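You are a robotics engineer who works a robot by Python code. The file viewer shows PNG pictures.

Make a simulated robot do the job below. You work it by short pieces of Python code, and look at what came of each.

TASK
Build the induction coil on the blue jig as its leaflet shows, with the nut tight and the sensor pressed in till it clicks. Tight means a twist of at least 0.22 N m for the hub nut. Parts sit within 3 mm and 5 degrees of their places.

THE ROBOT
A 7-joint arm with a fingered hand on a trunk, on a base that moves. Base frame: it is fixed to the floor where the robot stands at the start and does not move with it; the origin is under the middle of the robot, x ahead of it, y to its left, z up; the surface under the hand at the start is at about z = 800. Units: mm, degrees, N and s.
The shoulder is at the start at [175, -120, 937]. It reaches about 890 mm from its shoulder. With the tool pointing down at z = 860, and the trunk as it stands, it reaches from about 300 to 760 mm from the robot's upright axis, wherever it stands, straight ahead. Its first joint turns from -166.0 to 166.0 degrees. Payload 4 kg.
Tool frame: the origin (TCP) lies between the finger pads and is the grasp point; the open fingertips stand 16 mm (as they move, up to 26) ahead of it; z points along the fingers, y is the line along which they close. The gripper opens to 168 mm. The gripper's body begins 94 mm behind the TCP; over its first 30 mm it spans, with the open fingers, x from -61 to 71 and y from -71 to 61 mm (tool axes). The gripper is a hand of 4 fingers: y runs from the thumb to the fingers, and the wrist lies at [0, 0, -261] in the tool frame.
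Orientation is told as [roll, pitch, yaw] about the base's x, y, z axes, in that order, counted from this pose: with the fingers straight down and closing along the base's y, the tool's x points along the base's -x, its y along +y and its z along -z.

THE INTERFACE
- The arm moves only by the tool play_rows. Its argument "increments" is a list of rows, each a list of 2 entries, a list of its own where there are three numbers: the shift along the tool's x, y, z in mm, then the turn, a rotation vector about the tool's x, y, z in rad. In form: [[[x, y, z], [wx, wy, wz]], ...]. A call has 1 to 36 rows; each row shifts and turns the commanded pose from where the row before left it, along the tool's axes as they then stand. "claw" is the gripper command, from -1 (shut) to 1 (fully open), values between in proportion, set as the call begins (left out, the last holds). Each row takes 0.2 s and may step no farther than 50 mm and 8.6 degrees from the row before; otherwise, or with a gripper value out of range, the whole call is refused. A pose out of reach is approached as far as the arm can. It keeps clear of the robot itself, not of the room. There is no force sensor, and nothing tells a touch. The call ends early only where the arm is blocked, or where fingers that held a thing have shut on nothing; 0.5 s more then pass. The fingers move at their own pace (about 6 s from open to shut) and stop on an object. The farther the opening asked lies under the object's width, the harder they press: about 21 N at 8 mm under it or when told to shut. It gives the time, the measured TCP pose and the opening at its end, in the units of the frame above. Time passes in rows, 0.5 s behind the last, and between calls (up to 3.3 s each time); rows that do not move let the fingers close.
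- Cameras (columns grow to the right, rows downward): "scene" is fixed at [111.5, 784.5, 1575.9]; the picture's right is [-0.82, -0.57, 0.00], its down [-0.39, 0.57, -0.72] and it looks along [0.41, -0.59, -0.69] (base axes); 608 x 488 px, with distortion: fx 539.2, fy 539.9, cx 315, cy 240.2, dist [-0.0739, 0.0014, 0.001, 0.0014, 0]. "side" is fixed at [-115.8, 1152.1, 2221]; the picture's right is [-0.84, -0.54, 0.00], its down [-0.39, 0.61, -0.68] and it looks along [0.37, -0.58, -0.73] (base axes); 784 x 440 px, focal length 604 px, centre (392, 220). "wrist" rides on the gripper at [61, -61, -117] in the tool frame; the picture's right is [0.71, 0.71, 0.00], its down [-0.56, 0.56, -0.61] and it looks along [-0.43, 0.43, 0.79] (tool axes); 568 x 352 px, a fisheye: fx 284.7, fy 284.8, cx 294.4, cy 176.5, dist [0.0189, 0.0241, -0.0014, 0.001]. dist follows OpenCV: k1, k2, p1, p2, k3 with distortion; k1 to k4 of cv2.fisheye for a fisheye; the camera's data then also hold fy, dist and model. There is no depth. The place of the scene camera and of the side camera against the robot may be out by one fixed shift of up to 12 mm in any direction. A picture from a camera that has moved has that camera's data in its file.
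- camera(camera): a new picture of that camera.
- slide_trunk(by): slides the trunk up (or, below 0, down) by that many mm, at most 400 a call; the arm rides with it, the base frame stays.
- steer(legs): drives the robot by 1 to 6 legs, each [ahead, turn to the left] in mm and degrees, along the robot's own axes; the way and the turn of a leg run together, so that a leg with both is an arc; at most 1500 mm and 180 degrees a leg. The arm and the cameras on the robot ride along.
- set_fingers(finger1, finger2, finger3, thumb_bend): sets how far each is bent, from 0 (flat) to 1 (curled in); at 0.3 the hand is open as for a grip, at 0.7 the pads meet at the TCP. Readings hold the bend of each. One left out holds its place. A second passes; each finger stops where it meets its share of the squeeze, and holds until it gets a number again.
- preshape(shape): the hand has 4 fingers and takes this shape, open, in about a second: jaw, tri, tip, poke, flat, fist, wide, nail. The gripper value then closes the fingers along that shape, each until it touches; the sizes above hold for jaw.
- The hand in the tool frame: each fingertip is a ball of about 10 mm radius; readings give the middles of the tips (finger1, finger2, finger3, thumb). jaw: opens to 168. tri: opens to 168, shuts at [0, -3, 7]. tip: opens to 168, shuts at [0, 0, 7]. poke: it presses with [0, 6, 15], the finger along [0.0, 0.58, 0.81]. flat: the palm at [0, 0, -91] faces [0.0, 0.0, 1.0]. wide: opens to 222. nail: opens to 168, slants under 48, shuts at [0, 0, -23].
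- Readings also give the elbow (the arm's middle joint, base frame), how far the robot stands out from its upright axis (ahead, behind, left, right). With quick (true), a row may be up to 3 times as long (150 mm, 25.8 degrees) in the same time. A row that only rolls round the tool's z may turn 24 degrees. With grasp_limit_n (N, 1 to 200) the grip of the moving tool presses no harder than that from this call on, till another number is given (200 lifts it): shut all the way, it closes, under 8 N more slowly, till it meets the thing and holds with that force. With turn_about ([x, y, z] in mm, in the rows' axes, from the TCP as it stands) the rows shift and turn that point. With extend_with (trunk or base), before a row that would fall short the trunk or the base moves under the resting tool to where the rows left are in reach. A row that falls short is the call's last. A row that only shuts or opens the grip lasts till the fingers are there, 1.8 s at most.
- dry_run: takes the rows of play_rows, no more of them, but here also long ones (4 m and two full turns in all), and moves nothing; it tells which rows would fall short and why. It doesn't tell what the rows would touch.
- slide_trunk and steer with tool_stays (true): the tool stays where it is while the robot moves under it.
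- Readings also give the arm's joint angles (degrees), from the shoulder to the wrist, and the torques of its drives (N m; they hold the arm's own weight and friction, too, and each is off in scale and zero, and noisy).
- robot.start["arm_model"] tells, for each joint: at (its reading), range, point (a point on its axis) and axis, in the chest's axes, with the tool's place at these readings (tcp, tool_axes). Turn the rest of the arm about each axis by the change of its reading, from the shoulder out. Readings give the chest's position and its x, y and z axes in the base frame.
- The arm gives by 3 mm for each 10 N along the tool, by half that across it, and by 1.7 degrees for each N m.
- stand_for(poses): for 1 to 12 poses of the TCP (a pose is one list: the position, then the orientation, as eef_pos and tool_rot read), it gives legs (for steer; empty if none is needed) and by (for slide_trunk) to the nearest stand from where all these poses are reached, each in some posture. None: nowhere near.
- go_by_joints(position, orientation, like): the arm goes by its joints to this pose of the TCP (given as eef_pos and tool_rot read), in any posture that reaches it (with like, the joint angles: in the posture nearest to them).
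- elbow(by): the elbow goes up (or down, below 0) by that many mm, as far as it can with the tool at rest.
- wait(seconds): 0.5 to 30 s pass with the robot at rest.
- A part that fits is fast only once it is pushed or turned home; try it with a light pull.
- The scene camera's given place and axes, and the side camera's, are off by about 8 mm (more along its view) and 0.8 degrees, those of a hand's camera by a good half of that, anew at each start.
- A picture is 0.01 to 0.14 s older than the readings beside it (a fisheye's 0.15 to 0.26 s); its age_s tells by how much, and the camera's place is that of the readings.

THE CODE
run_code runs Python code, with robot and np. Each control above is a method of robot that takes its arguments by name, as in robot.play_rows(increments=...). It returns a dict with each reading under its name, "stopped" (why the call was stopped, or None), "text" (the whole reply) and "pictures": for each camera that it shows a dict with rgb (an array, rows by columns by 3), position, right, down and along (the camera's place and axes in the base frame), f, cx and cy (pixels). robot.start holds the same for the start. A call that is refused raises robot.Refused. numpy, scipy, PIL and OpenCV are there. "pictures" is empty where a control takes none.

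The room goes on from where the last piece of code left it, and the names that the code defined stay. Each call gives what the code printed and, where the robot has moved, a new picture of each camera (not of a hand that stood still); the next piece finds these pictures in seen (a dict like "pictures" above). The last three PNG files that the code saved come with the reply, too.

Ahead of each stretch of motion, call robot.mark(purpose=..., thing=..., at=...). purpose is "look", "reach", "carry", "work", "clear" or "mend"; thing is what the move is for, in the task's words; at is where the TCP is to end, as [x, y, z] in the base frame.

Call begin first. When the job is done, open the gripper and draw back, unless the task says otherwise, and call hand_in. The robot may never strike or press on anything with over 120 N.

Request:
begin()

```text
The code runs in /workdir/runs/start0.
time_s: 0.0
eef_pos: [464.7, -207.1, 1057.2]
tool_rot: [0.0, 0.0, 0.0]
finger_gap: 167.9
shape: jaw
bend: [0.3, 0.3, 0.3, 0.3]
fingertips: [[92.8, 0.5, 7.8], [0.1, 93.0, 6.5], [-92.3, -0.4, 6.9], [0.0, -93.0, 7.0]]
joint angles: [46.3, -25.9, -3.9, 93.8, -14.6, 90.1, -95.8]
joint torques: [1.29, 0.39, -10.72, -6.98, -0.06, -0.07, 0.03]
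elbow: [192.4, -127.8, 1278.1]
trunk travel left (down, up): [-501.0, 89.0]
robot x, y, heading: [-0.3, -0.3, -0.2]
stands out: [569.0, 255.0, 267.0, 312.0]
chest position: [-0.2, 1.1, 1016.4]
chest axes: [[1.0, 0.0, 0.0], [0.0, 1.0, 0.0], [0.0, 0.0, 1.0]]
at 0 s; pictures: scene, wrist, side
```

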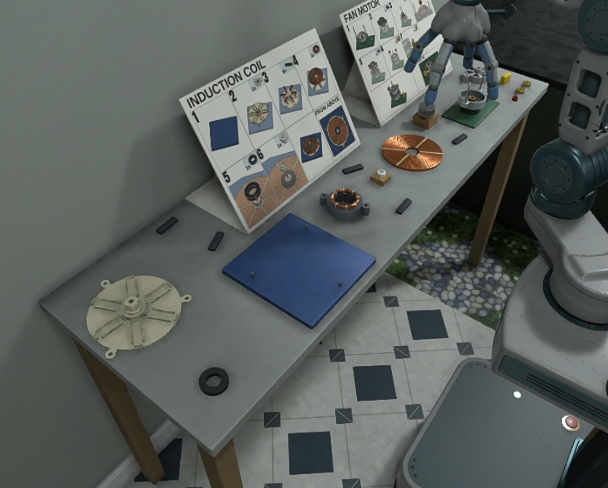

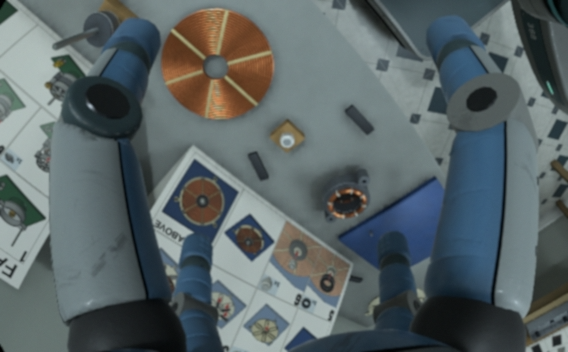

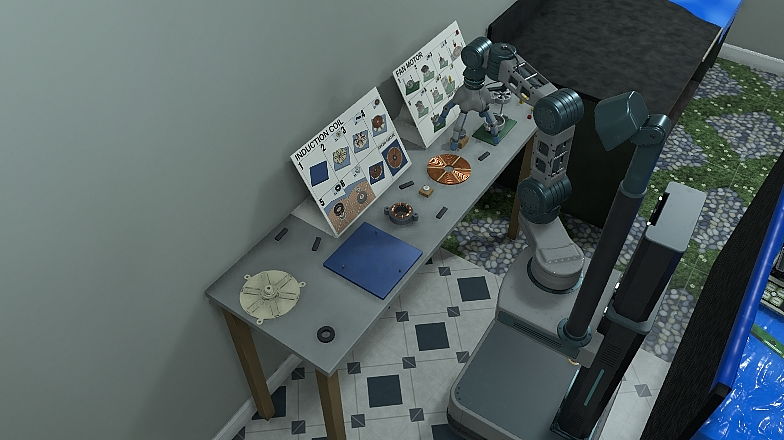

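```python
import cv2, json
from PIL import Image
S=robot.start
print(S.keys())
for k,v in S['pictures'].items():
    print(k,{a:b for a,b in v.items() if a!='rgb'})
print(S['arm_model'])
print(S['text'])
def crop(p,box,s,name):
    im=Image.fromarray(p['rgb'] if isinstance(p,dict) else p).crop(box)
    im=im.resize((int(im.width*s),int(im.height*s)),Image.BICUBIC); im.save(name)
crop(S['pictures']['scene'],(170,20,380,240),5,'a.png')
crop(S['pictures']['side'],(280,80,420,245),7,'b.png')
crop(S['pictures']['wrist'],(130,130,380,352),4.5,'c.png')
```

```text
dict_keys(['stopped', 'text', 'time_s', 'eef_pos', 'tool_rot', 'finger_gap', 'shape', 'bend', 'fingertips', 'joint angles', 'joint torques', 'elbow', 'trunk travel left (down, up)', 'robot x, y, heading', 'stands out', 'chest position', 'chest axes', 'pictures', 'arm_model'])
scene {'position': array([ 111.5,  784.5, 1575.9]), 'right': array([-0.823 , -0.5681,  0.    ]), 'down': array([-0.3943,  0.5712, -0.7199]), 'along': array([ 0.409 , -0.5925, -0.6941]), 'f': 539.2, 'cx': 315.0, 'cy': 240.2, 'fy': 539.9, 'dist': array([-0.0739,  0.0014,  0.001 ,  0.0014,  0.    ]), 'model': 'radial', 'age_s': 0.034}
wrist {'position': array([ 403.6, -267.8, 1173.7]), 'right': array([-7.070e-01,  7.072e-01,  2.000e-04]), 'down': array([0.5587, 0.5586, 0.613 ]), 'along': array([ 0.4335,  0.4335, -0.7901]), 'f': 284.7, 'cx': 294.4, 'cy': 176.5, 'fy': 284.8, 'dist': array([ 0.0189,  0.0241, -0.0014,  0.001 ]), 'model': 'fisheye', 'age_s': 0.23}
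side {'position': array([-115.8, 1152.1, 2221. ]), 'right': array([-0.8417, -0.54  ,  0.    ]), 'down': array([-0.394 ,  0.614 , -0.6839]), 'along': array([ 0.3693, -0.5756, -0.7295]), 'f': 604.4, 'cx': 392.0, 'cy': 220.0, 'age_s': 0.024}
{'at': [46.28, -25.95, -3.87, 93.8, -14.56, 90.06, -95.79], 'range': [[-164.0, 164.0], [-135.0, 135.0], [-84.0, 118.0], [2.0, 147.0], [-84.0, 84.0], [-115.0, 115.0], [-172.0, 172.0]], 'point': [[60.0, 0.0, -159.7], [174.7, -119.9, -79.7], [174.7, -119.9, 0.1], [191.8, -126.2, 264.2], [390.1, -199.7, 300.4], [464.6, -207.3, 300.5], [464.6, -207.3, 230.5]], 'axis': [[0.0, 0.0, -1.0], [0.0, 0.0, -1.0], [0.3475, 0.9377, 0.0], [0.3475, 0.9377, 0.0], [0.0011, -0.0004, -1.0], [0.1006, 0.9949, -0.0003], [0.0001, -0.0003, -1.0]], 'slides': [False, False, False, False, False, False, False], 'tcp': [464.6, -207.3, 39.7], 'tool_axes': [[-1.0, -0.0002, -0.0001], [-0.0002, 1.0, -0.0003], [0.0001, -0.0003, -1.0]]}
time_s: 0.0
eef_pos: [464.7, -207.1, 1057.2]
tool_rot: [0.0, 0.0, 0.0]
finger_gap: 167.9
shape: jaw
bend: [0.3, 0.3, 0.3, 0.3]
fingertips: [[92.8, 0.5, 7.8], [0.1, 93.0, 6.5], [-92.3, -0.4, 6.9], [0.0, -93.0, 7.0]]
joint angles: [46.3, -25.9, -3.9, 93.8, -14.6, 90.1, -95.8]
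joint torques: [1.29, 0.39, -10.72, -6.98, -0.06, -0.07, 0.03]
elbow: [192.4, -127.8, 1278.1]
trunk travel left (down, up): [-501.0, 89.0]
robot x, y, heading: [-0.3, -0.3, -0.2]
stands out: [569.0, 255.0, 267.0, 312.0]
chest position: [-0.2, 1.1, 1016.4]
chest axes: [[1.0, 0.0, 0.0], [0.0, 1.0, 0.0], [0.0, 0.0, 1.0]]
at 0 s; pictures: a.png, b.png, c.png
```

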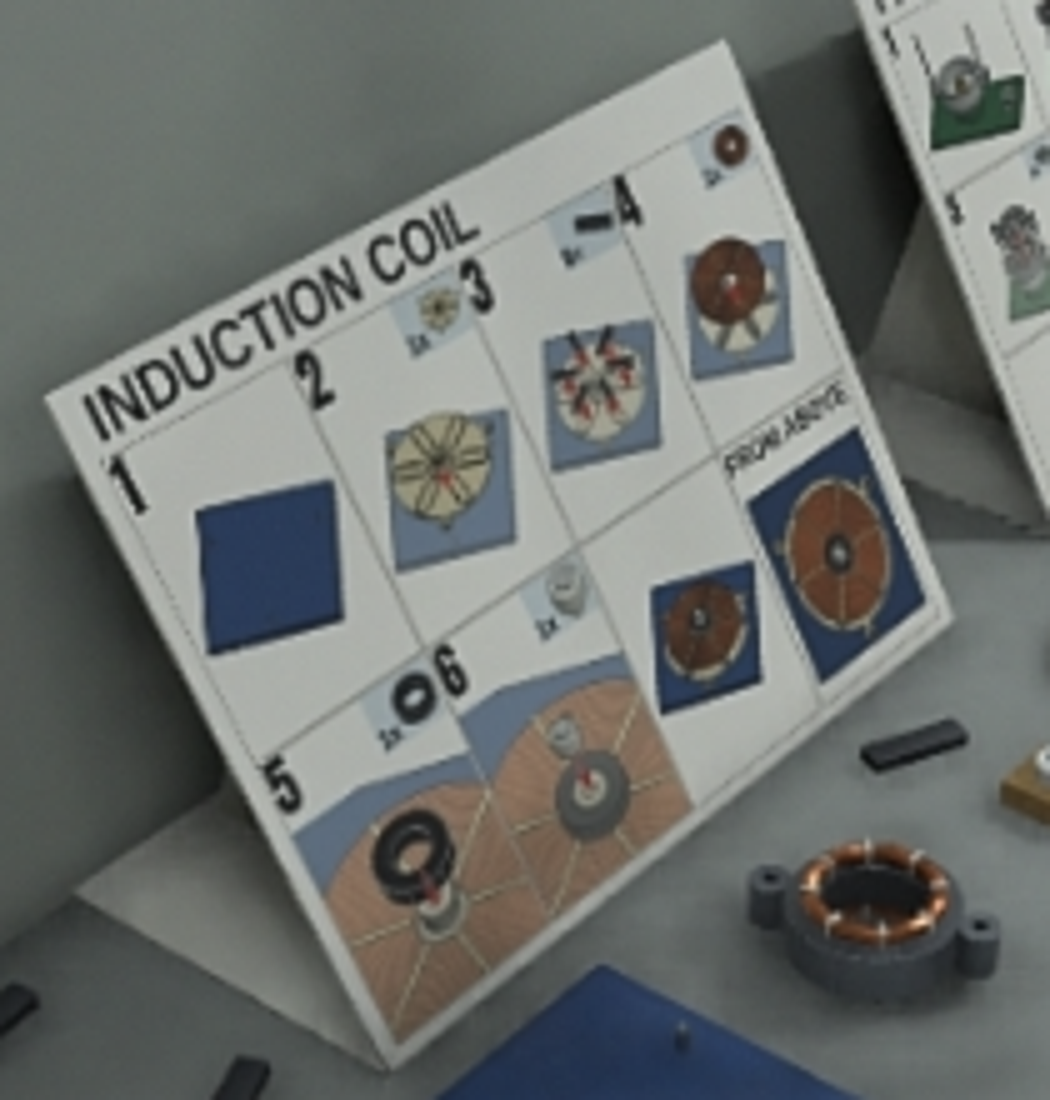

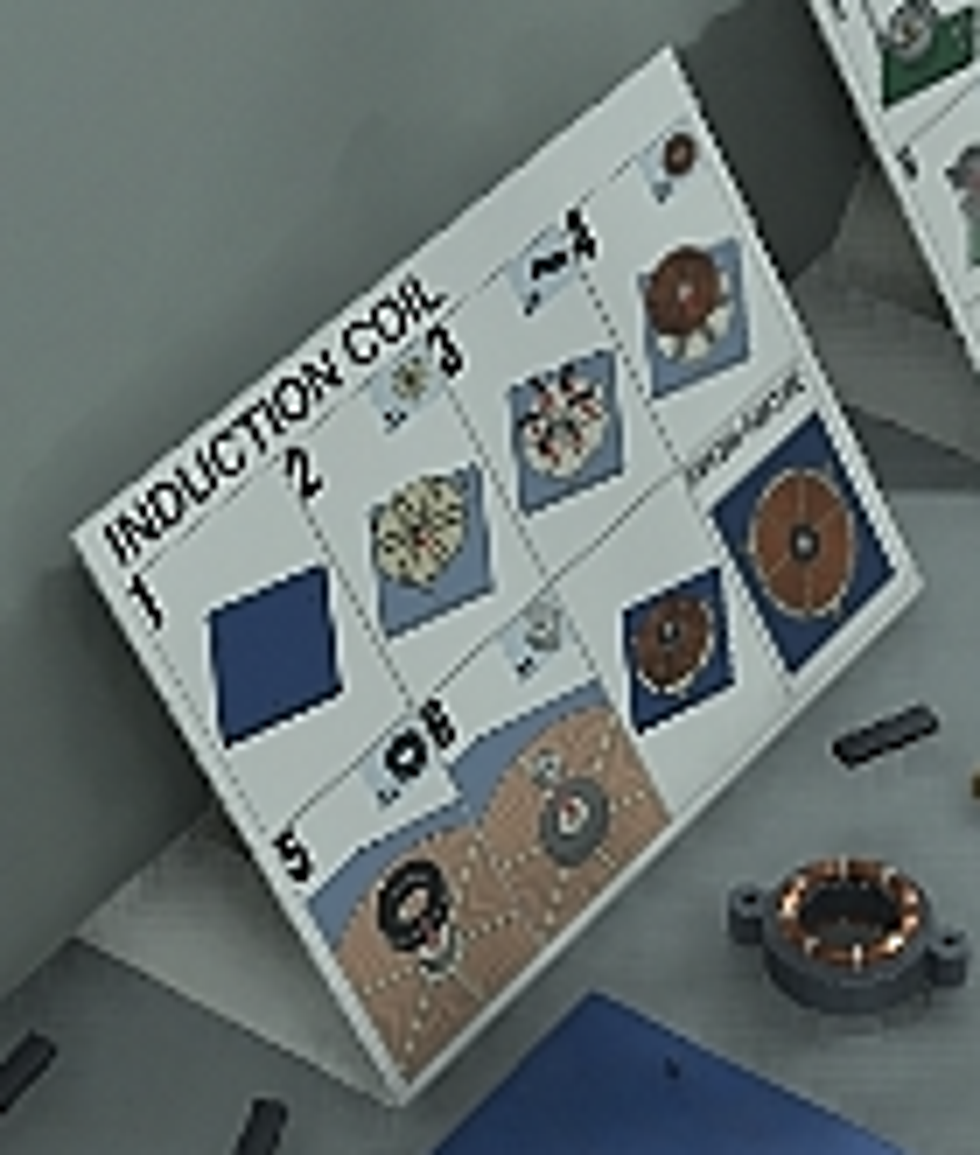

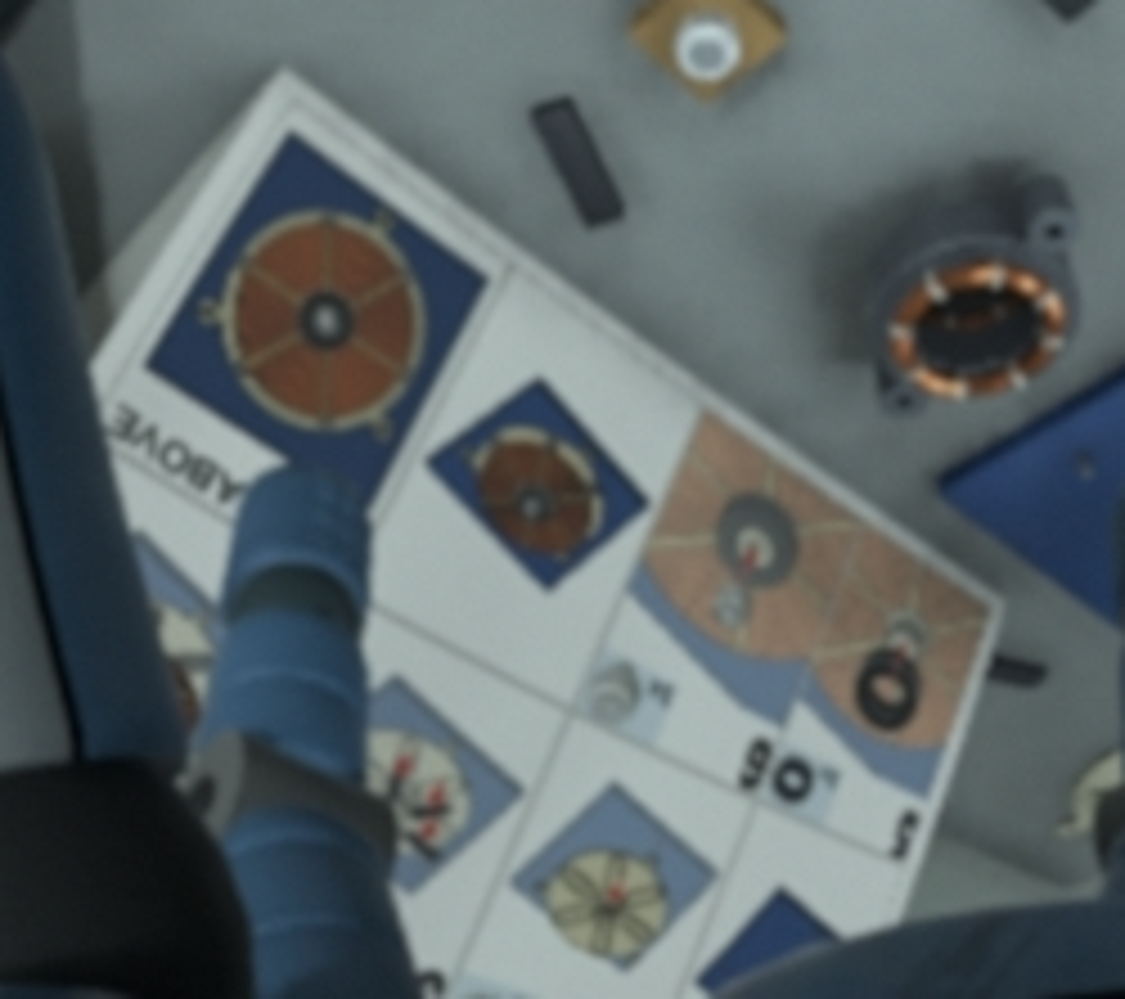

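```python
P0=S['pictures']
crop(P0['scene'],(370,20,560,200),6,'a.png')
crop(P0['side'],(410,60,550,200),7,'b.png')
crop(P0['scene'],(70,200,390,410),4,'c.png')
```

```text
at 0 s; pictures: a.png, b.png, c.png
```

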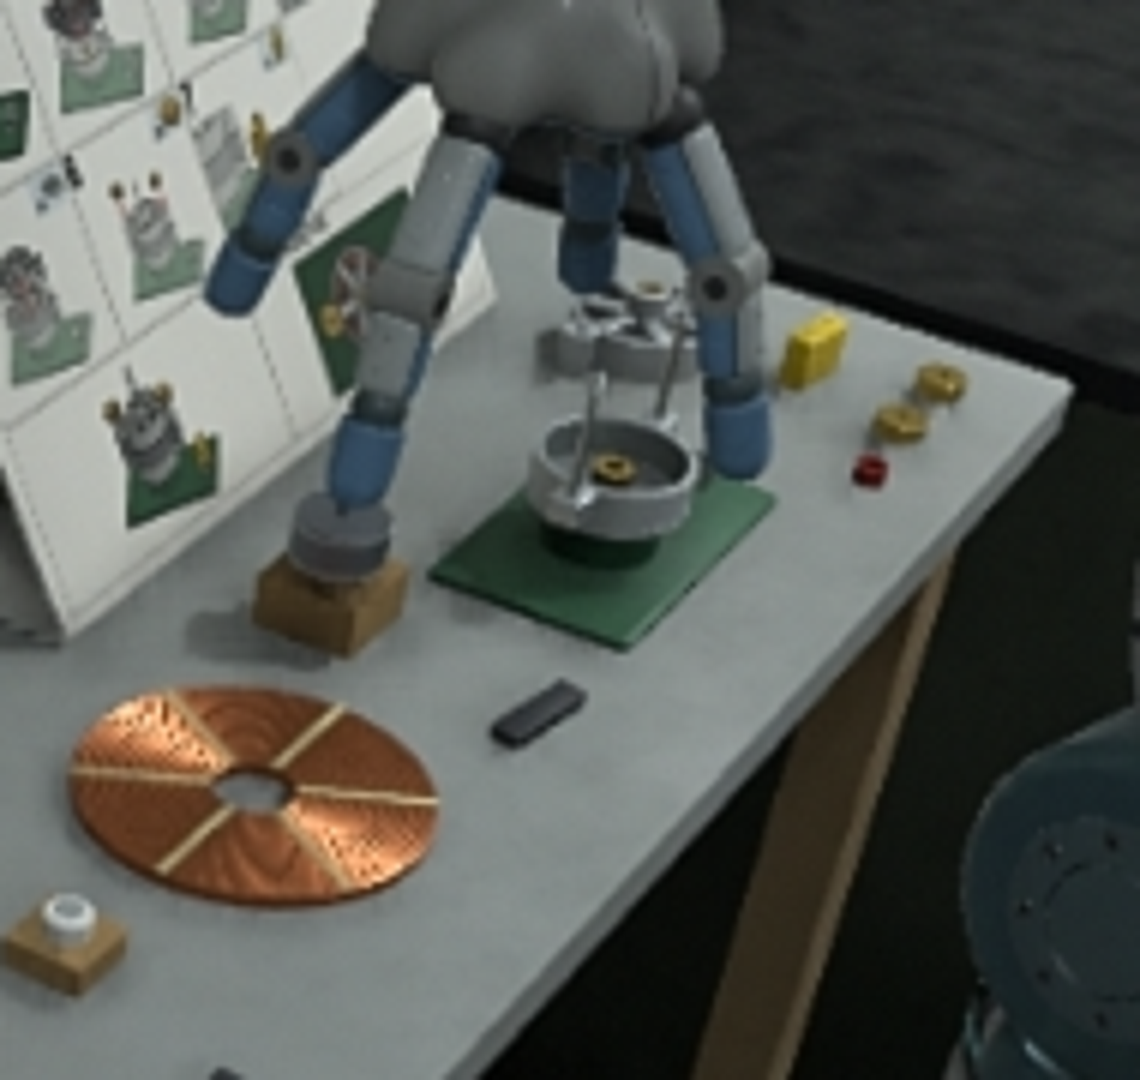

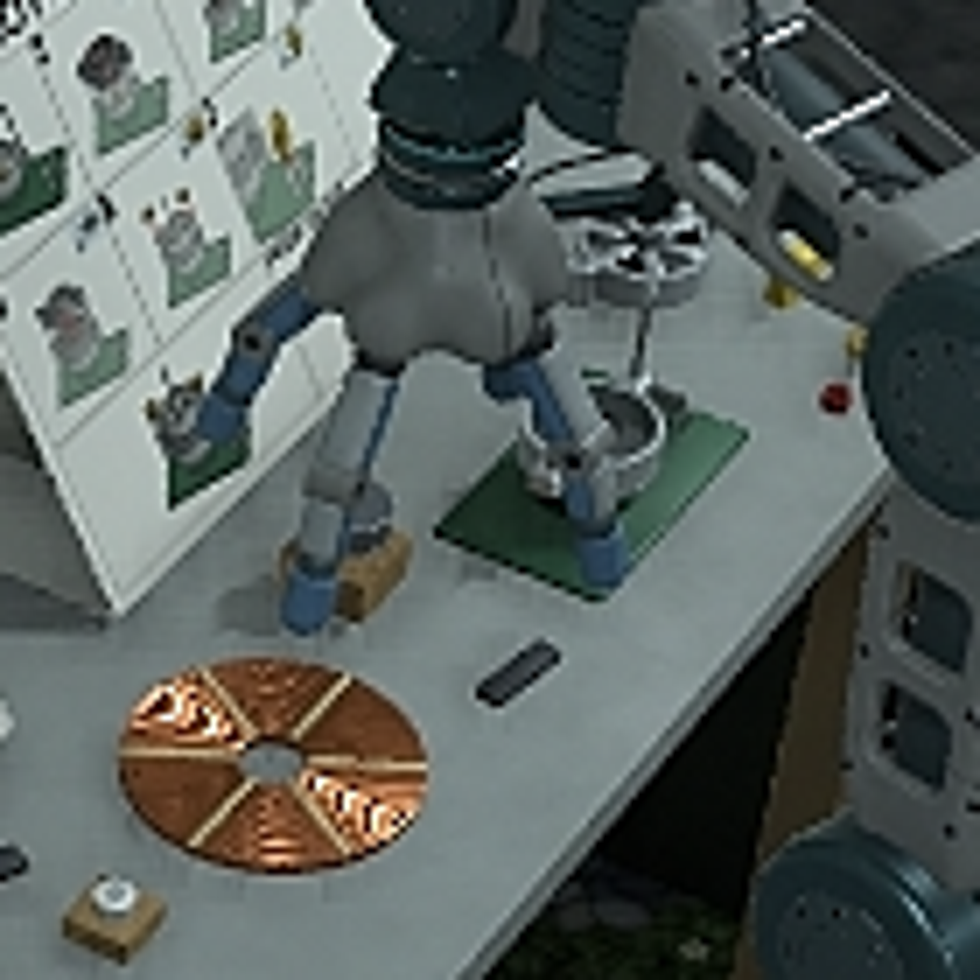

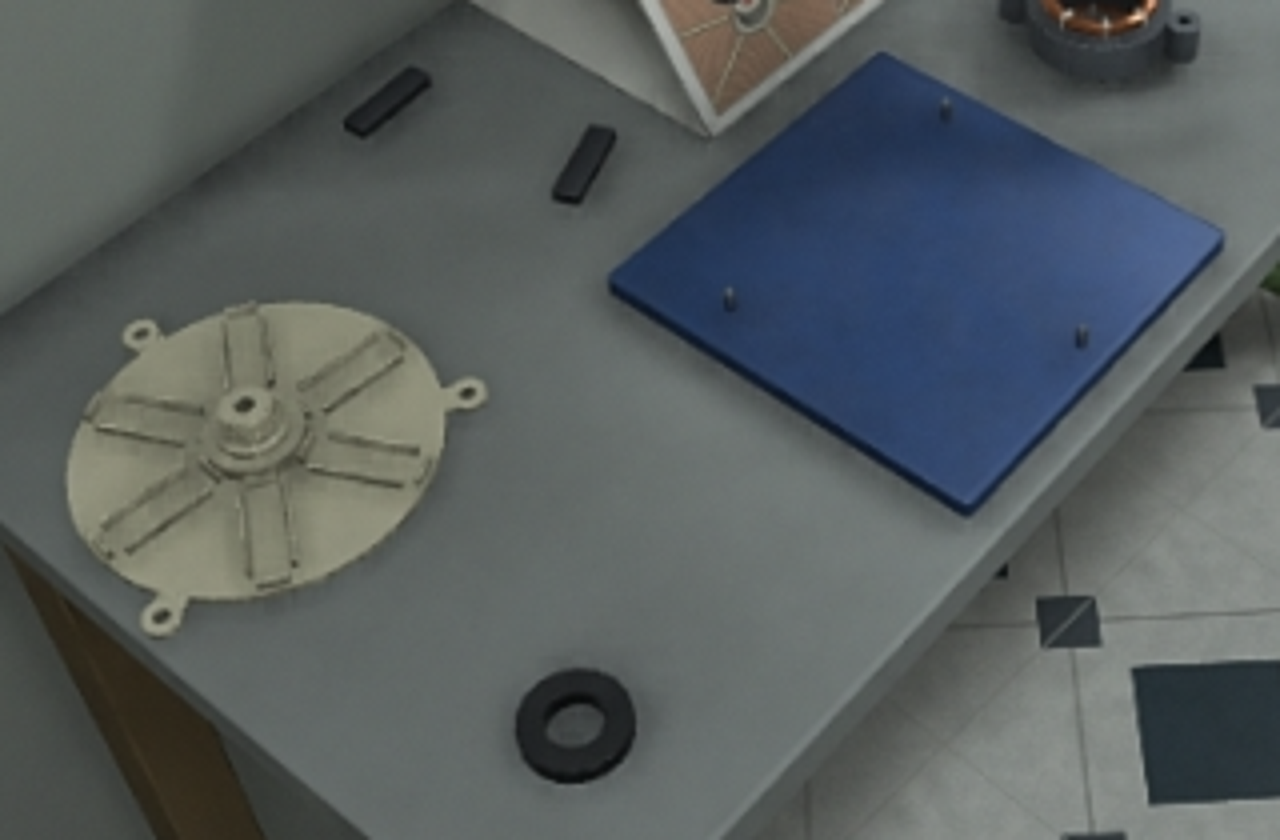

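```python
from scipy.spatial.transform import Rotation as Rot
from scipy.optimize import least_squares
np.set_printoptions(precision=2,suppress=True,linewidth=160)
def camR(c):
    M=np.array([c['right'],c['down'],c['along']],float).T
    u,s,vt=np.linalg.svd(M); return u@vt
def Kof(c): return np.array([[c['f'],0,c['cx']],[0,c.get('fy',c['f']),c['cy']],[0,0,1.]])
def proj(c,X):
    X=np.atleast_2d(np.array(X,float)); Y=(X-c['position'])@camR(c)
    m=c.get('model')
    if m=='fisheye':
        r=np.hypot(Y[:,0],Y[:,1]); th=np.arctan2(r,Y[:,2]); k=c['dist']
        td=th*(1+k[0]*th**2+k[1]*th**4+k[2]*th**6+k[3]*th**8)
        x=Y[:,0]/np.maximum(r,1e-9)*td; y=Y[:,1]/np.maximum(r,1e-9)*td
    else:
        x=Y[:,0]/Y[:,2]; y=Y[:,1]/Y[:,2]
        if m=='radial':
            k1,k2,p1,p2,k3=c['dist']; r2=x*x+y*y; d=1+k1*r2+k2*r2**2+k3*r2**3
            x,y=x*d+2*p1*x*y+p2*(r2+2*x*x), y*d+p1*(r2+2*y*y)+2*p2*x*y
    return np.c_[c['f']*x+c['cx'],c.get('fy',c['f'])*y+c['cy']]
def ray(c,uv):
    uv=np.atleast_2d(np.array(uv,float)); m=c.get('model')
    x=(uv[:,0]-c['cx'])/c['f']; y=(uv[:,1]-c['cy'])/c.get('fy',c['f'])
    if m=='fisheye':
        td=np.hypot(x,y); th=td.copy(); k=c['dist']
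        for i in range(30):
            f=th*(1+k[0]*th**2+k[1]*th**4+k[2]*th**6+k[3]*th**8)-td
            th-=f/(1+3*k[0]*th**2+5*k[1]*th**4+7*k[2]*th**6+9*k[3]*th**8)
        s=np.sin(th)/np.maximum(td,1e-9); D=np.c_[x*s,y*s,np.cos(th)]
    else:
        if m=='radial':
            n=cv2.undistortPoints(uv.reshape(-1,1,2),Kof(c),np.array(c['dist'])).reshape(-1,2); x,y=n[:,0],n[:,1]
        D=np.c_[x,y,np.ones(len(x))]; D/=np.linalg.norm(D,axis=1)[:,None]
    return D@camR(c).T
def onz(c,uv,z):
    D=ray(c,uv); t=(z-c['position'][2])/D[:,2]; return c['position']+D*t[:,None]
def tri(obs):
    A=np.zeros((3,3));b=np.zeros(3)
    for c,uv in obs:
        d=ray(c,uv)[0]; M=np.eye(3)-np.outer(d,d); A+=M; b+=M@c['position']
    X=np.linalg.solve(A,b)
    return X,[ (proj(c,X)[0]-uv).round(1) for c,uv in obs]
from PIL import ImageDraw
def gcrop(p,box,s,name,step=10,pts=None,lines=None,gain=1):
    rgb=p['rgb'] if isinstance(p,dict) else p
    rgb=np.clip(rgb.astype(float)*gain,0,255).astype(np.uint8)
    im=Image.fromarray(rgb).crop(box); im=im.resize((int(im.width*s),int(im.height*s)),Image.BICUBIC)
    d=ImageDraw.Draw(im)
    f=lambda u,v:((u-box[0]+.5)*s,(v-box[1]+.5)*s)
    if step:
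        for u in range(-(-box[0]//step)*step,box[2],step):
            x=f(u,0)[0]; d.line([x,0,x,8],fill=(255,255,0)); d.text((x+2,8),str(u),fill=(255,255,0))
        for v in range(-(-box[1]//step)*step,box[3],step):
            y=f(0,v)[1]; d.line([0,y,8,y],fill=(255,255,0)); d.text((10,y-4),str(v),fill=(255,255,0))
    if pts is not None:
        for u,v in pts:
            x,y=f(u,v); d.ellipse([x-1.5,y-1.5,x+1.5,y+1.5],fill=(255,0,0))
    if lines is not None:
        for L in lines: d.line([f(*q) for q in L],fill=(0,255,0),width=1)
    if name: im.save(name)
    return im
sc,sd,w0=P0['scene'],P0['side'],P0['wrist']
for n,a,b in [('bar1',(167,225),(281,234)),('bar2',(216,241),(316.5,244)),('bar3',(352.5,169),(406.5,185)),('bar4',(403,206),(441.5,212.5)),('bar5',(459.5,139),(484,156)),('coil',(412,152),(449,169)),('nut',(213.5,380),(326,333.5)),('sens',(381,171.5),(426,187.5)),('hub',(130.5,300.5),(268,289))]:
    print(n,onz(sc,a,803),onz(sd,b,803),tri([(sc,a),(sd,b)]))
for uv in [(216,67),(259,165),(359,119),(287,141)]: print(onz(w0,uv,803))
for uv in [(222,270),(290.5,213),(376,259),(311.5,326),(39,301),(212,450),(549,83)]: print(onz(sc,uv,805))
gcrop(w0,(140,0,400,200),5,'a.png')
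gcrop(sd,(230,215,430,350),6,'b.png')
```

```text
bar1 [[854.6  266.25 803.  ]] [[863.45 272.77 803.  ]] (array([890.1 , 245.1 , 765.11]), [array([-1.1,  1.2]), array([ 0.7, -0.9])])
bar2 [[734.16 243.02 803.  ]] [[743.96 245.52 803.  ]] (array([773.85, 211.19, 753.59]), [array([-0.8,  0.7]), array([ 0.5, -0.5])])
bar3 [[ 632.52 -128.46  803.  ]] [[ 648.61 -130.67  803.  ]] (array([ 655.65, -155.51,  778.2 ]), [array([-2.7, -0.4]), array([1.9, 0.3])])
bar4 [[468.49 -75.72 803.  ]] [[484.53 -81.87 803.  ]] (array([484.68, -97.24, 784.64]), [array([-2.8, -1.5]), array([1.9, 1. ])])
bar5 [[ 473.52 -398.01  803.  ]] [[ 494.7  -407.72  803.  ]] (array([ 487.67, -413.75,  795.22]), [array([-3.1, -2. ]), array([2.3, 1.4])])
coil [[ 547.75 -274.07  803.  ]] [[ 566.31 -279.69  803.  ]] (array([ 563.88, -292.63,  790.06]), [array([-2.9, -1.3]), array([2.1, 0.9])])
nut [[516.74 490.34 803.  ]] [[524.19 488.77 803.  ]] (array([536.03, 476.14, 771.2 ]), [array([-0.3, -1.7]), array([0.2, 1. ])])
sens [[ 571.39 -158.77  803.  ]] [[ 586.58 -155.89  803.  ]] (array([ 577.24, -153.98,  806.31]), [array([-3., -1.]), array([2.1, 0.7])])
hub [[758.81 453.98 803.  ]] [[756.83 459.02 803.  ]] (array([760.32, 454.8 , 799.36]), [array([-0.4,  1.2]), array([ 0.2, -0.8])])
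[[ 549.89 -270.21  803.  ]]
[[ 630.65 -121.14  803.  ]]
[[465.04 -72.81 803.  ]]
[[ 566.92 -120.25  803.  ]]
[[667.74 298.59 805.  ]]
[[657.96  86.67 805.  ]]
[[435.33 101.8  805.  ]]
[[446.69 309.89 805.  ]]
[[900.38 557.08 805.  ]]
[[437.41 581.64 805.  ]]
[[ 371.83 -843.97  805.  ]]
at 0 s; pictures: a.png, b.png
```

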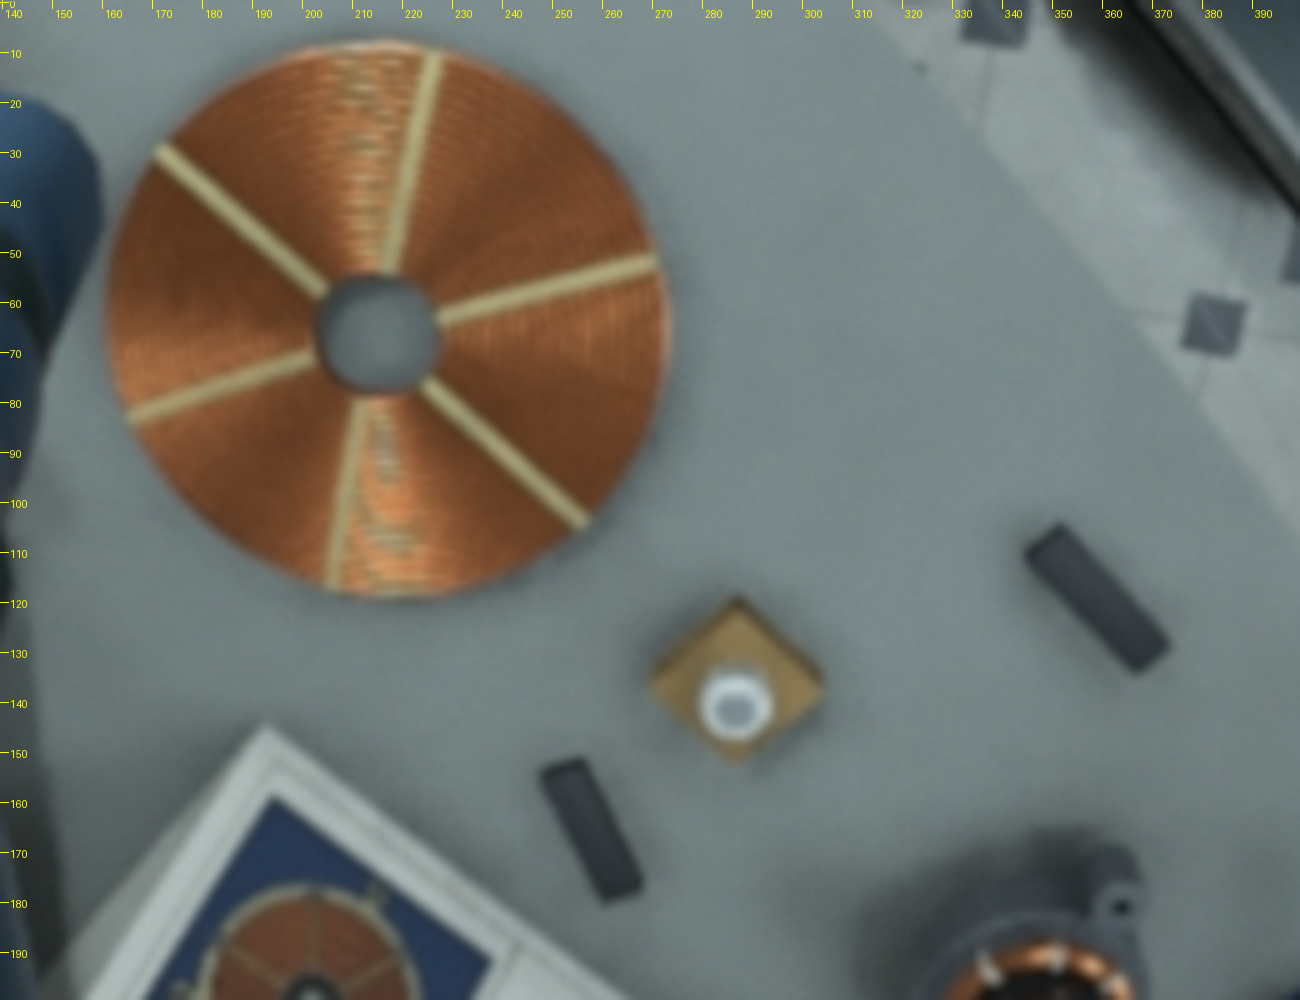

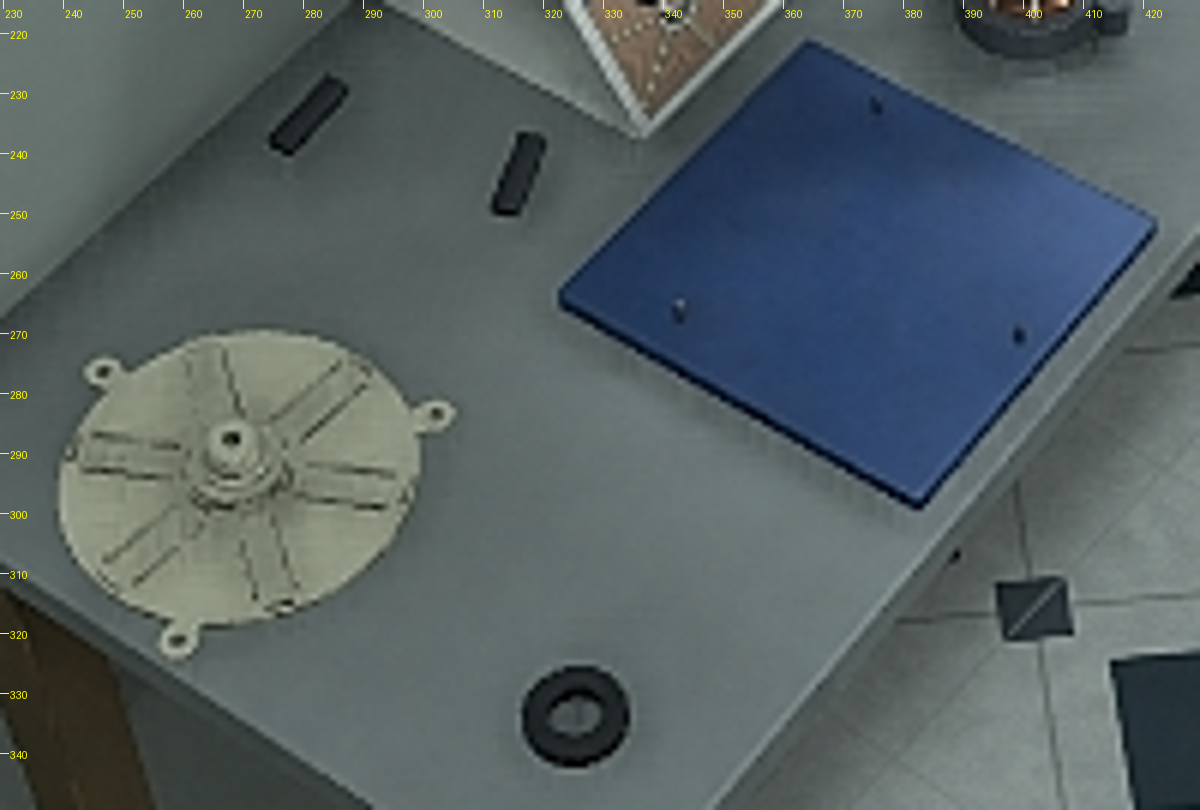

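```python
gcrop(sc,(150,10,390,260),5,'a.png')
gcrop(sd,(265,10,485,250),5,'b.png')
gcrop(w0,(0,0,568,352),2.5,'c.png',step=20)
```

```text
at 0 s; pictures: a.png, b.png, c.png
```

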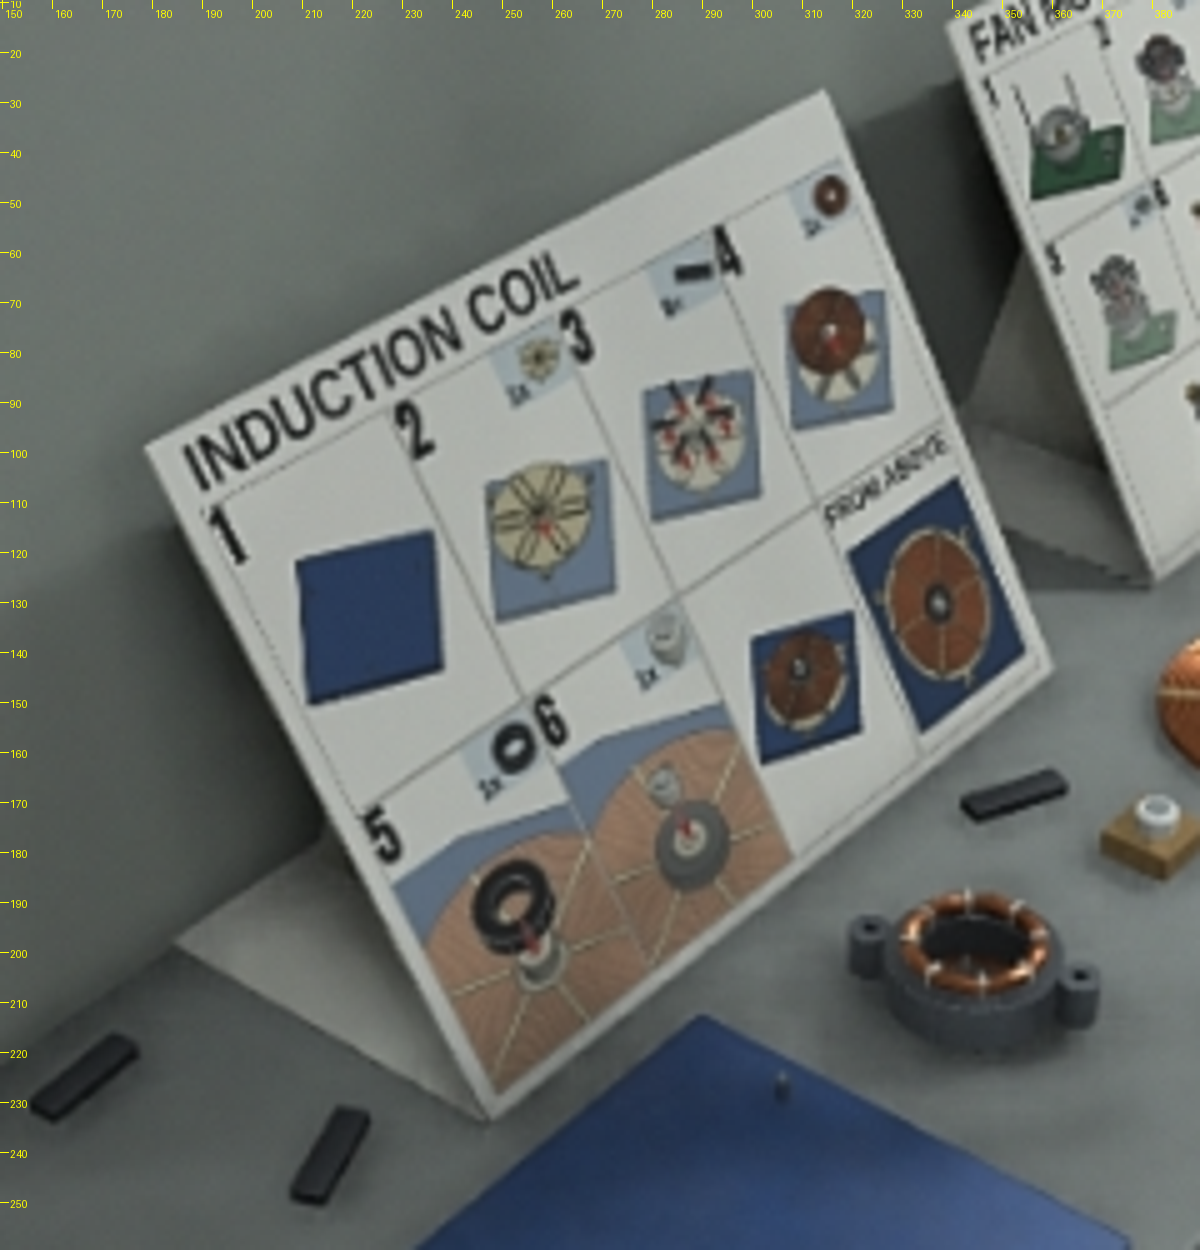

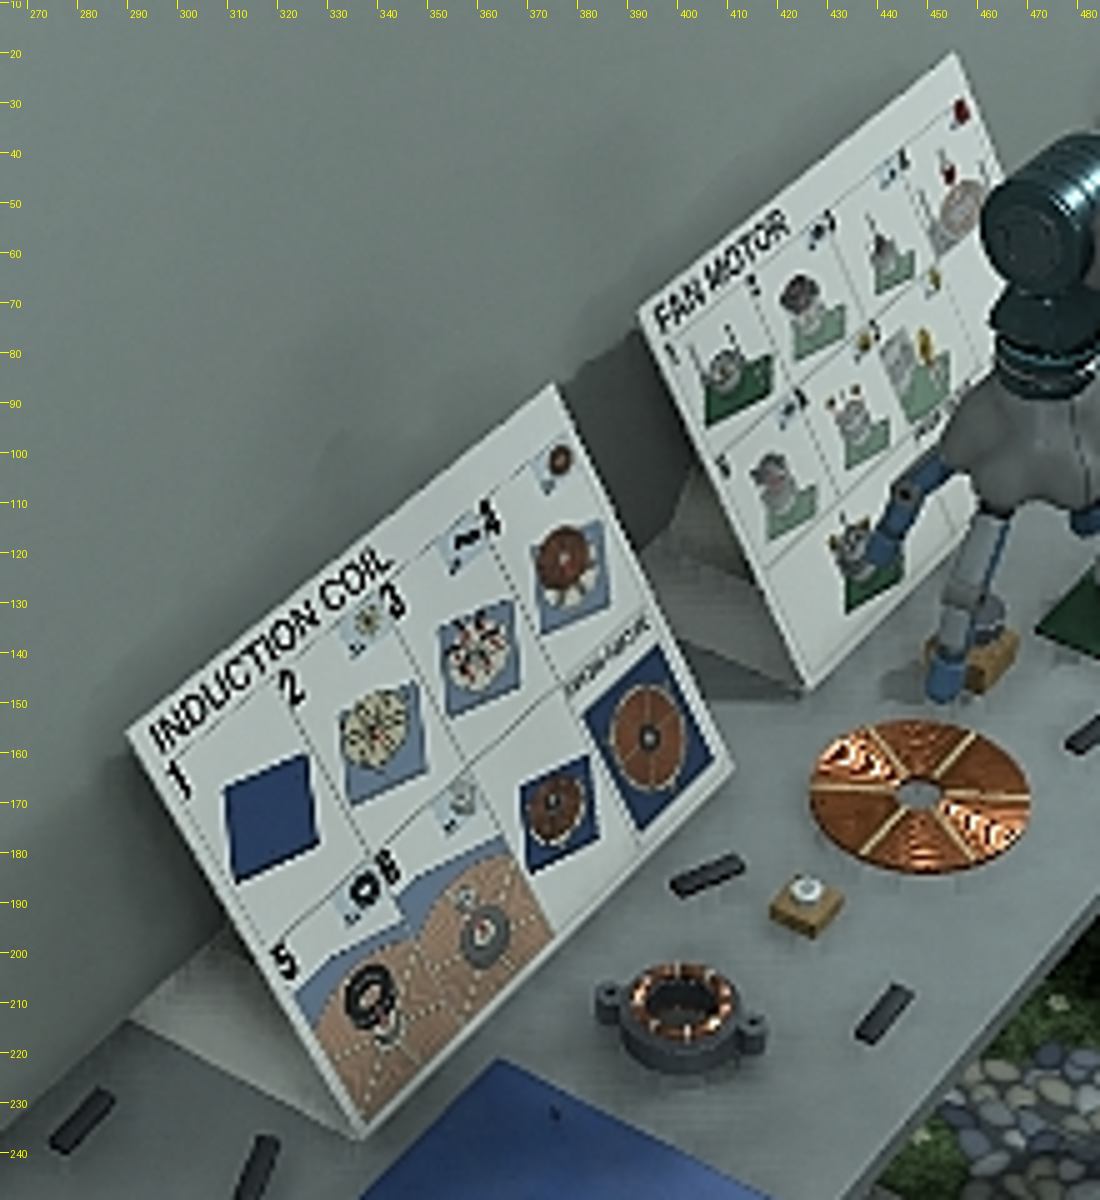

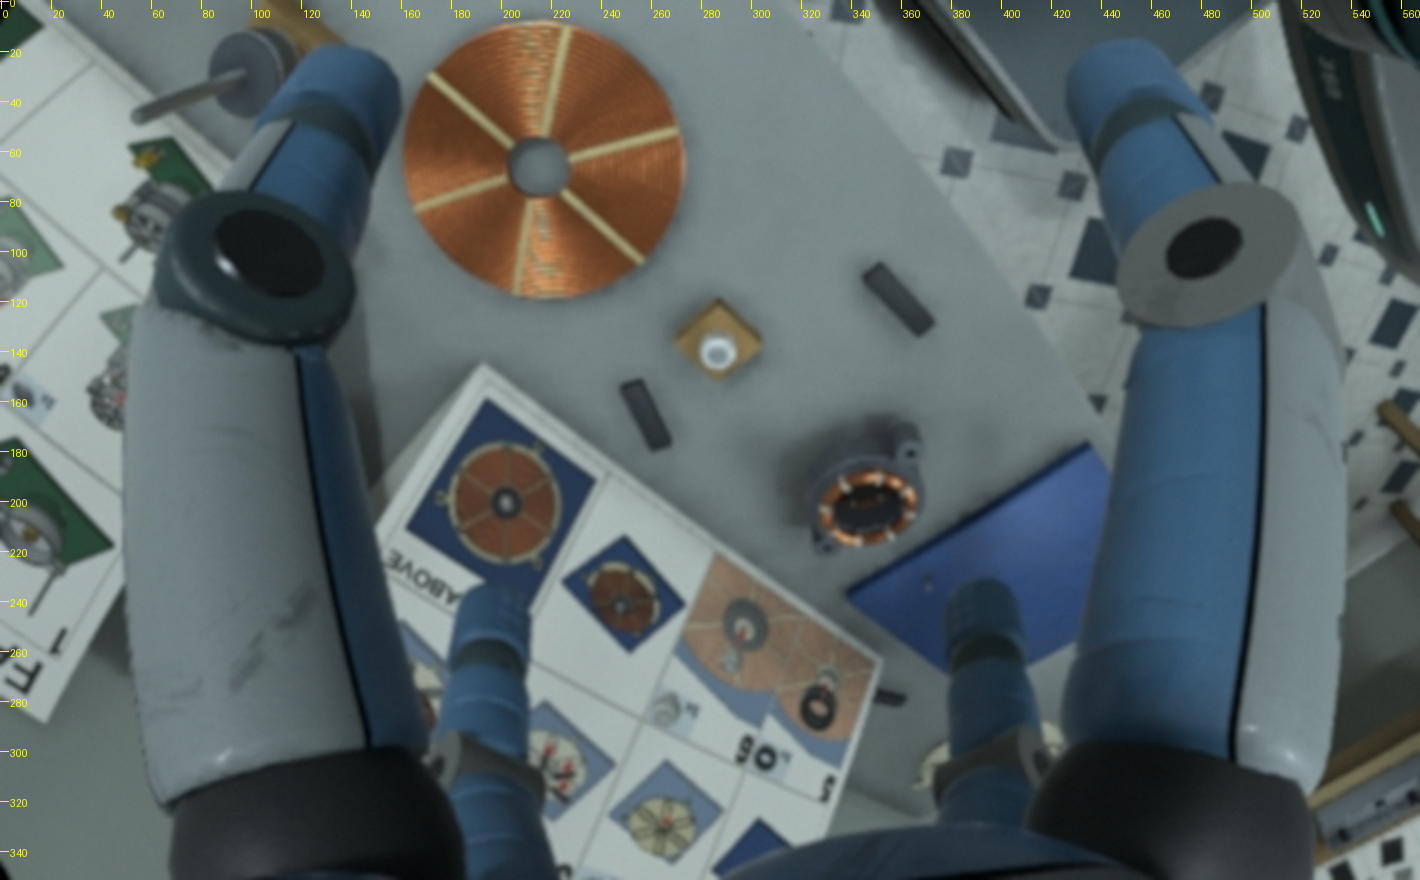

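```python
def cp(box,s): return lambda x,y:(box[0]+x/s-.5,box[1]+y/s-.5)
A=cp((150,10),5);B=cp((265,10),5);C=cp((0,0),2.5);C2=cp((140,0),5);C3=cp((130,130),4.5)
A2=cp((70,200),4);B2=cp((230,215),6);A3=cp((370,20),6);B3=cp((410,60),7)
R0=np.diag([-1.,1,-1])
def Rtool(rpy): return Rot.from_euler('xyz',rpy,degrees=True).as_matrix()@R0
def rpy_of(R): return Rot.from_matrix(R@R0).as_euler('xyz',degrees=True)
VIEWS={'sc':sc,'sd':sd,'w0':w0}
OBS={ 
'LTL':{'sc':A(145,447),'sd':B(124,735)},
'LTR':{'sc':A(825,88),'sd':B(553,381)},
'LBR':{'sc':A(1055,668),'sd':B(736,767),'w0':C2(266,724)},
'LBL':{'sc':A(492,1118),'sd':B(362,1137),'w0':C3(1003,602)},
'FA_BR':{'sc':A(1026,652),'sd':B(714,757),'w0':C2(274,795)},
'FA_BL':{'sc':A(922,735),'sd':B(640,832),'w0':C3(490,282)},
'FA_TR':{'sc':A(958,476),'sd':B(660,644),'w0':C3(146,366)},
'FA_C':{'sc':A(938,603),'sd':B(649,737),'w0':C3(326,321)},
'J1':{'sc':A(703,1015),'sd':B2(808,41),'w0':C3(941,487)},
'J2':{'sc':A2(1224,234),'sd':B2(1158,222)},
'J3':{'sc':A2(967,508),'sd':B2(919,501)},
'J4':{'sc':A2(608,279),'sd':B2(558,293)},
'b1':{'sc':A(85,1076),'sd':B2(308,114)},
'b2':{'sc':A(330,1154),'sd':B2(519,173)},
'b3':{'sc':A(1014,794),'sd':B(707,875),'w0':C2(592,831)},
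'b4':{'sc':(403,206),'sd':B(884,1013),'w0':C2(1098,599)},
'b5':{'sc':A3(538,711),'sd':B3(518,672)},
'coil':{'sc':A3(254,789),'sd':B3(272,762),'w0':C2(378,335)},
'sens':{'sc':A(1157,808),'sd':B(806,887),'w0':C2(736,709)},
'st1':{'sc':A(870,927),'sd':B(611,992),'w0':C3(903,398)},
'st2':{'sc':A(1081,975),'sd':B(753,1024),'w0':C2(1121,907)},
'FTL':{'sc':A(945,25),'sd':B(637,314),'w0':C(45,723)},
'FBL':{'sc':A(1155,582),'sd':B(810,690)},
'p1':{'sc':A2(945,109),'sd':B2(876,104),'w0':C3(1087,463)},
'p2':{'sc':A2(1082,337),'sd':B2(1019,335)},
'p3':{'sc':A2(730,298),'sd':B2(680,310)},
'e1':{'sc':A2(141,333),'sd':B2(104,372)},
'e2':{'sc':A2(468,393),'sd':B2(437,413)},
'e3':{'sc':A2(161,617),'sd':B2(177,640)},
'hub':{'sc':A2(244,404),'sd':B2(232,438)},
'nut':{'sc':A2(576,724),'sd':B2(576,715)},
}
ZP={k:(3,1) for k in ['b1','b2','b3','b4','b5']}
ZP.update({'coil':(5,1.5),'J1':(8,2),'J2':(8,2),'J3':(8,2),'J4':(8,2),'e1':(3,1),'e2':(3,1),'e3':(3,1),'nut':(5,3)})
def adj(c,d,wrist):
    c2=dict(c); R=camR(c)
    R2=R@Rot.from_rotvec(np.radians(d[3:6])).as_matrix()
    c2['position']=c['position']+R@d[:3]; c2['right'],c2['down'],c2['along']=R2.T
    return c2
CAL={'sc':np.zeros(6),'sd':np.zeros(6),'w':np.zeros(6)}
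PTS={}
def BA(verbose=True):
    global ZT
    names=list(OBS)
    X0=[PTS[n] if n in PTS else tri([(VIEWS[v],uv) for v,uv in OBS[n].items()])[0] for n in names]
    x0=np.r_[CAL['sc'],CAL['sd'],CAL['w'],800,np.ravel(X0)]
    def res(x):
        cams={v:adj(c,x[0:6] if v.startswith('sc') else x[6:12] if v.startswith('sd') else x[12:18],0) for v,c in VIEWS.items()}
        r=[x[0:3]/10,x[3:6]/.6,x[6:9]/10,x[9:12]/.6,x[12:15]/3,x[15:18]/.3,[(x[18]-800)/5]]
        X=x[19:].reshape(-1,3)
        for v,c in cams.items():
            idx=[i for i,n in enumerate(names) if v in OBS[n]]
            if idx: r.append(((proj(c,X[idx])-np.array([OBS[names[i]][v] for i in idx]))/.4).ravel())
        r.append([(X[i,2]-x[18]-ZP[n][0])/ZP[n][1] for i,n in enumerate(names) if n in ZP])
        return np.concatenate(r)
    s=least_squares(res,x0,loss='soft_l1',f_scale=2)
    x=s.x; CAL.update(sc=x[:6],sd=x[6:12],w=x[12:18]); ZT=x[18]
    for i,n in enumerate(names): PTS[n]=x[19+3*i:22+3*i]
    if verbose:
        print(CAL,ZT,np.sqrt(np.mean(s.fun**2)))
        for n in names: print(n,PTS[n])
BA()
for a,b in [('p1','p2'),('p2','p3'),('p3','p1'),('e1','e2'),('e2','e3'),('e3','e1'),('J1','J2'),('J2','J3'),('J3','J4'),('J4','J1')]: print(a,b,np.linalg.norm(PTS[a]-PTS[b]))
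```

```text
{'sc': array([-0.37, -2.08, -3.58, -0.13,  0.24, -0.78]), 'sd': array([ 9.66,  6.42, -2.94, -0.04,  0.18,  0.22]), 'w': array([-0.83, -0.82,  2.14,  0.04,  0.02,  0.37])} 806.3210648128162 0.408225398126614
LTL [ 831.52  191.7  1072.53]
LTR [ 819.66 -235.55 1070.52]
LBR [ 666.18 -225.47  812.36]
LBL [684.6  193.02 810.85]
FA_BR [ 675.82 -211.32  826.25]
FA_BL [ 679.46 -121.08  826.48]
FA_TR [ 721.8  -212.89  908.24]
FA_C [ 701.77 -167.52  866.97]
J1 [647.46  95.42 815.43]
J2 [429.97 103.76 814.27]
J3 [437.26 313.91 814.3 ]
J4 [657.31 303.68 814.23]
b1 [842.46 273.49 809.29]
b2 [725.11 247.6  809.33]
b3 [ 628.03 -125.41  809.46]
b4 [464.51 -75.9  808.84]
b5 [ 473.96 -401.06  809.44]
coil [ 545.29 -271.46  811.85]
sens [ 555.33 -131.83  829.81]
st1 [610.04  23.33 834.91]
st2 [519.28  -1.82 835.74]
FTL [ 814.9  -331.17 1072.12]
FBL [ 666.42 -327.64  810.95]
p1 [588.19 120.36 824.92]
p2 [442.95 214.61 831.57]
p3 [595.15 285.34 823.8 ]
e1 [818.66 458.5  809.34]
e2 [665.01 392.29 809.36]
e3 [684.43 558.68 809.26]
hub [721.33 470.63 838.01]
nut [504.86 493.41 811.26]
p1 p2 173.26942362019008
p2 p3 168.01568186451357
p3 p1 165.13666657656609
e1 e2 167.3050524640944
e2 e3 167.51828093551043
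e3 e1 167.49388567535283
J1 J2 217.6576984520814
J2 J3 210.2768956102804
J3 J4 220.28354917311654
J4 J1 208.499090688859
at 0 s; pictures: none, as the robot has not moved
```

```python
def cam(v):
    c=VIEWS[v] if isinstance(v,str) else v
    m=c.get('model')
    return adj(c,CAL['w'] if m=='fisheye' else CAL['sc'] if m=='radial' else CAL['sd'],0)
print('b6',onz(cam('sd'),B3(668,394),809))
for uv in [(430,572),(622,645),(775,497)]: print('green',onz(cam('sc'),A3(*uv),812))
for uv in [(39,301),(212,450),(549,83)]: print('table',onz(cam('sc'),uv,806))
poses=[[722,470,835,0,0,0],[842,273,800,0,0,-90],[725,248,800,0,0,-60],[465,-76,800,0,0,-90],[500,-650,800,0,0,-150],[505,493,820,0,0,0],[542,207,840,0,0,0],[842,273,900,0,0,-90],[500,-650,960,0,0,-150]]
print(robot.stand_for(poses=poses)['text'])
print(robot.stand_for(poses=[p for p in poses if p[1]>-500]+[[474,-401,800,0,0,-90]])['text'])
print(robot.stand_for(poses=[p for p in poses if p[0]<600])['text'])
gcrop(sc,(380,100,608,488),3,'a.png',step=20)
gcrop(sd,(400,30,720,440),3,'b.png',step=20)
```

```text
b6 [[ 508.2 -651.2  809. ]]
green [[ 560.2  -474.99  812.  ]]
green [[ 464.33 -470.31  812.  ]]
green [[ 456.57 -639.33  812.  ]]
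table [[887.48 560.52 806.  ]]
table [[429.5  580.61 806.  ]]
table [[ 375.88 -863.78  806.  ]]
legs: None
by: None
legs: [[0.0, 45.0], [212.1, 0.0], [0.0, -15.0]]
by: 0.0
legs: None
by: None
at 0 s; pictures: scene, wrist, side, a.png, b.png
```

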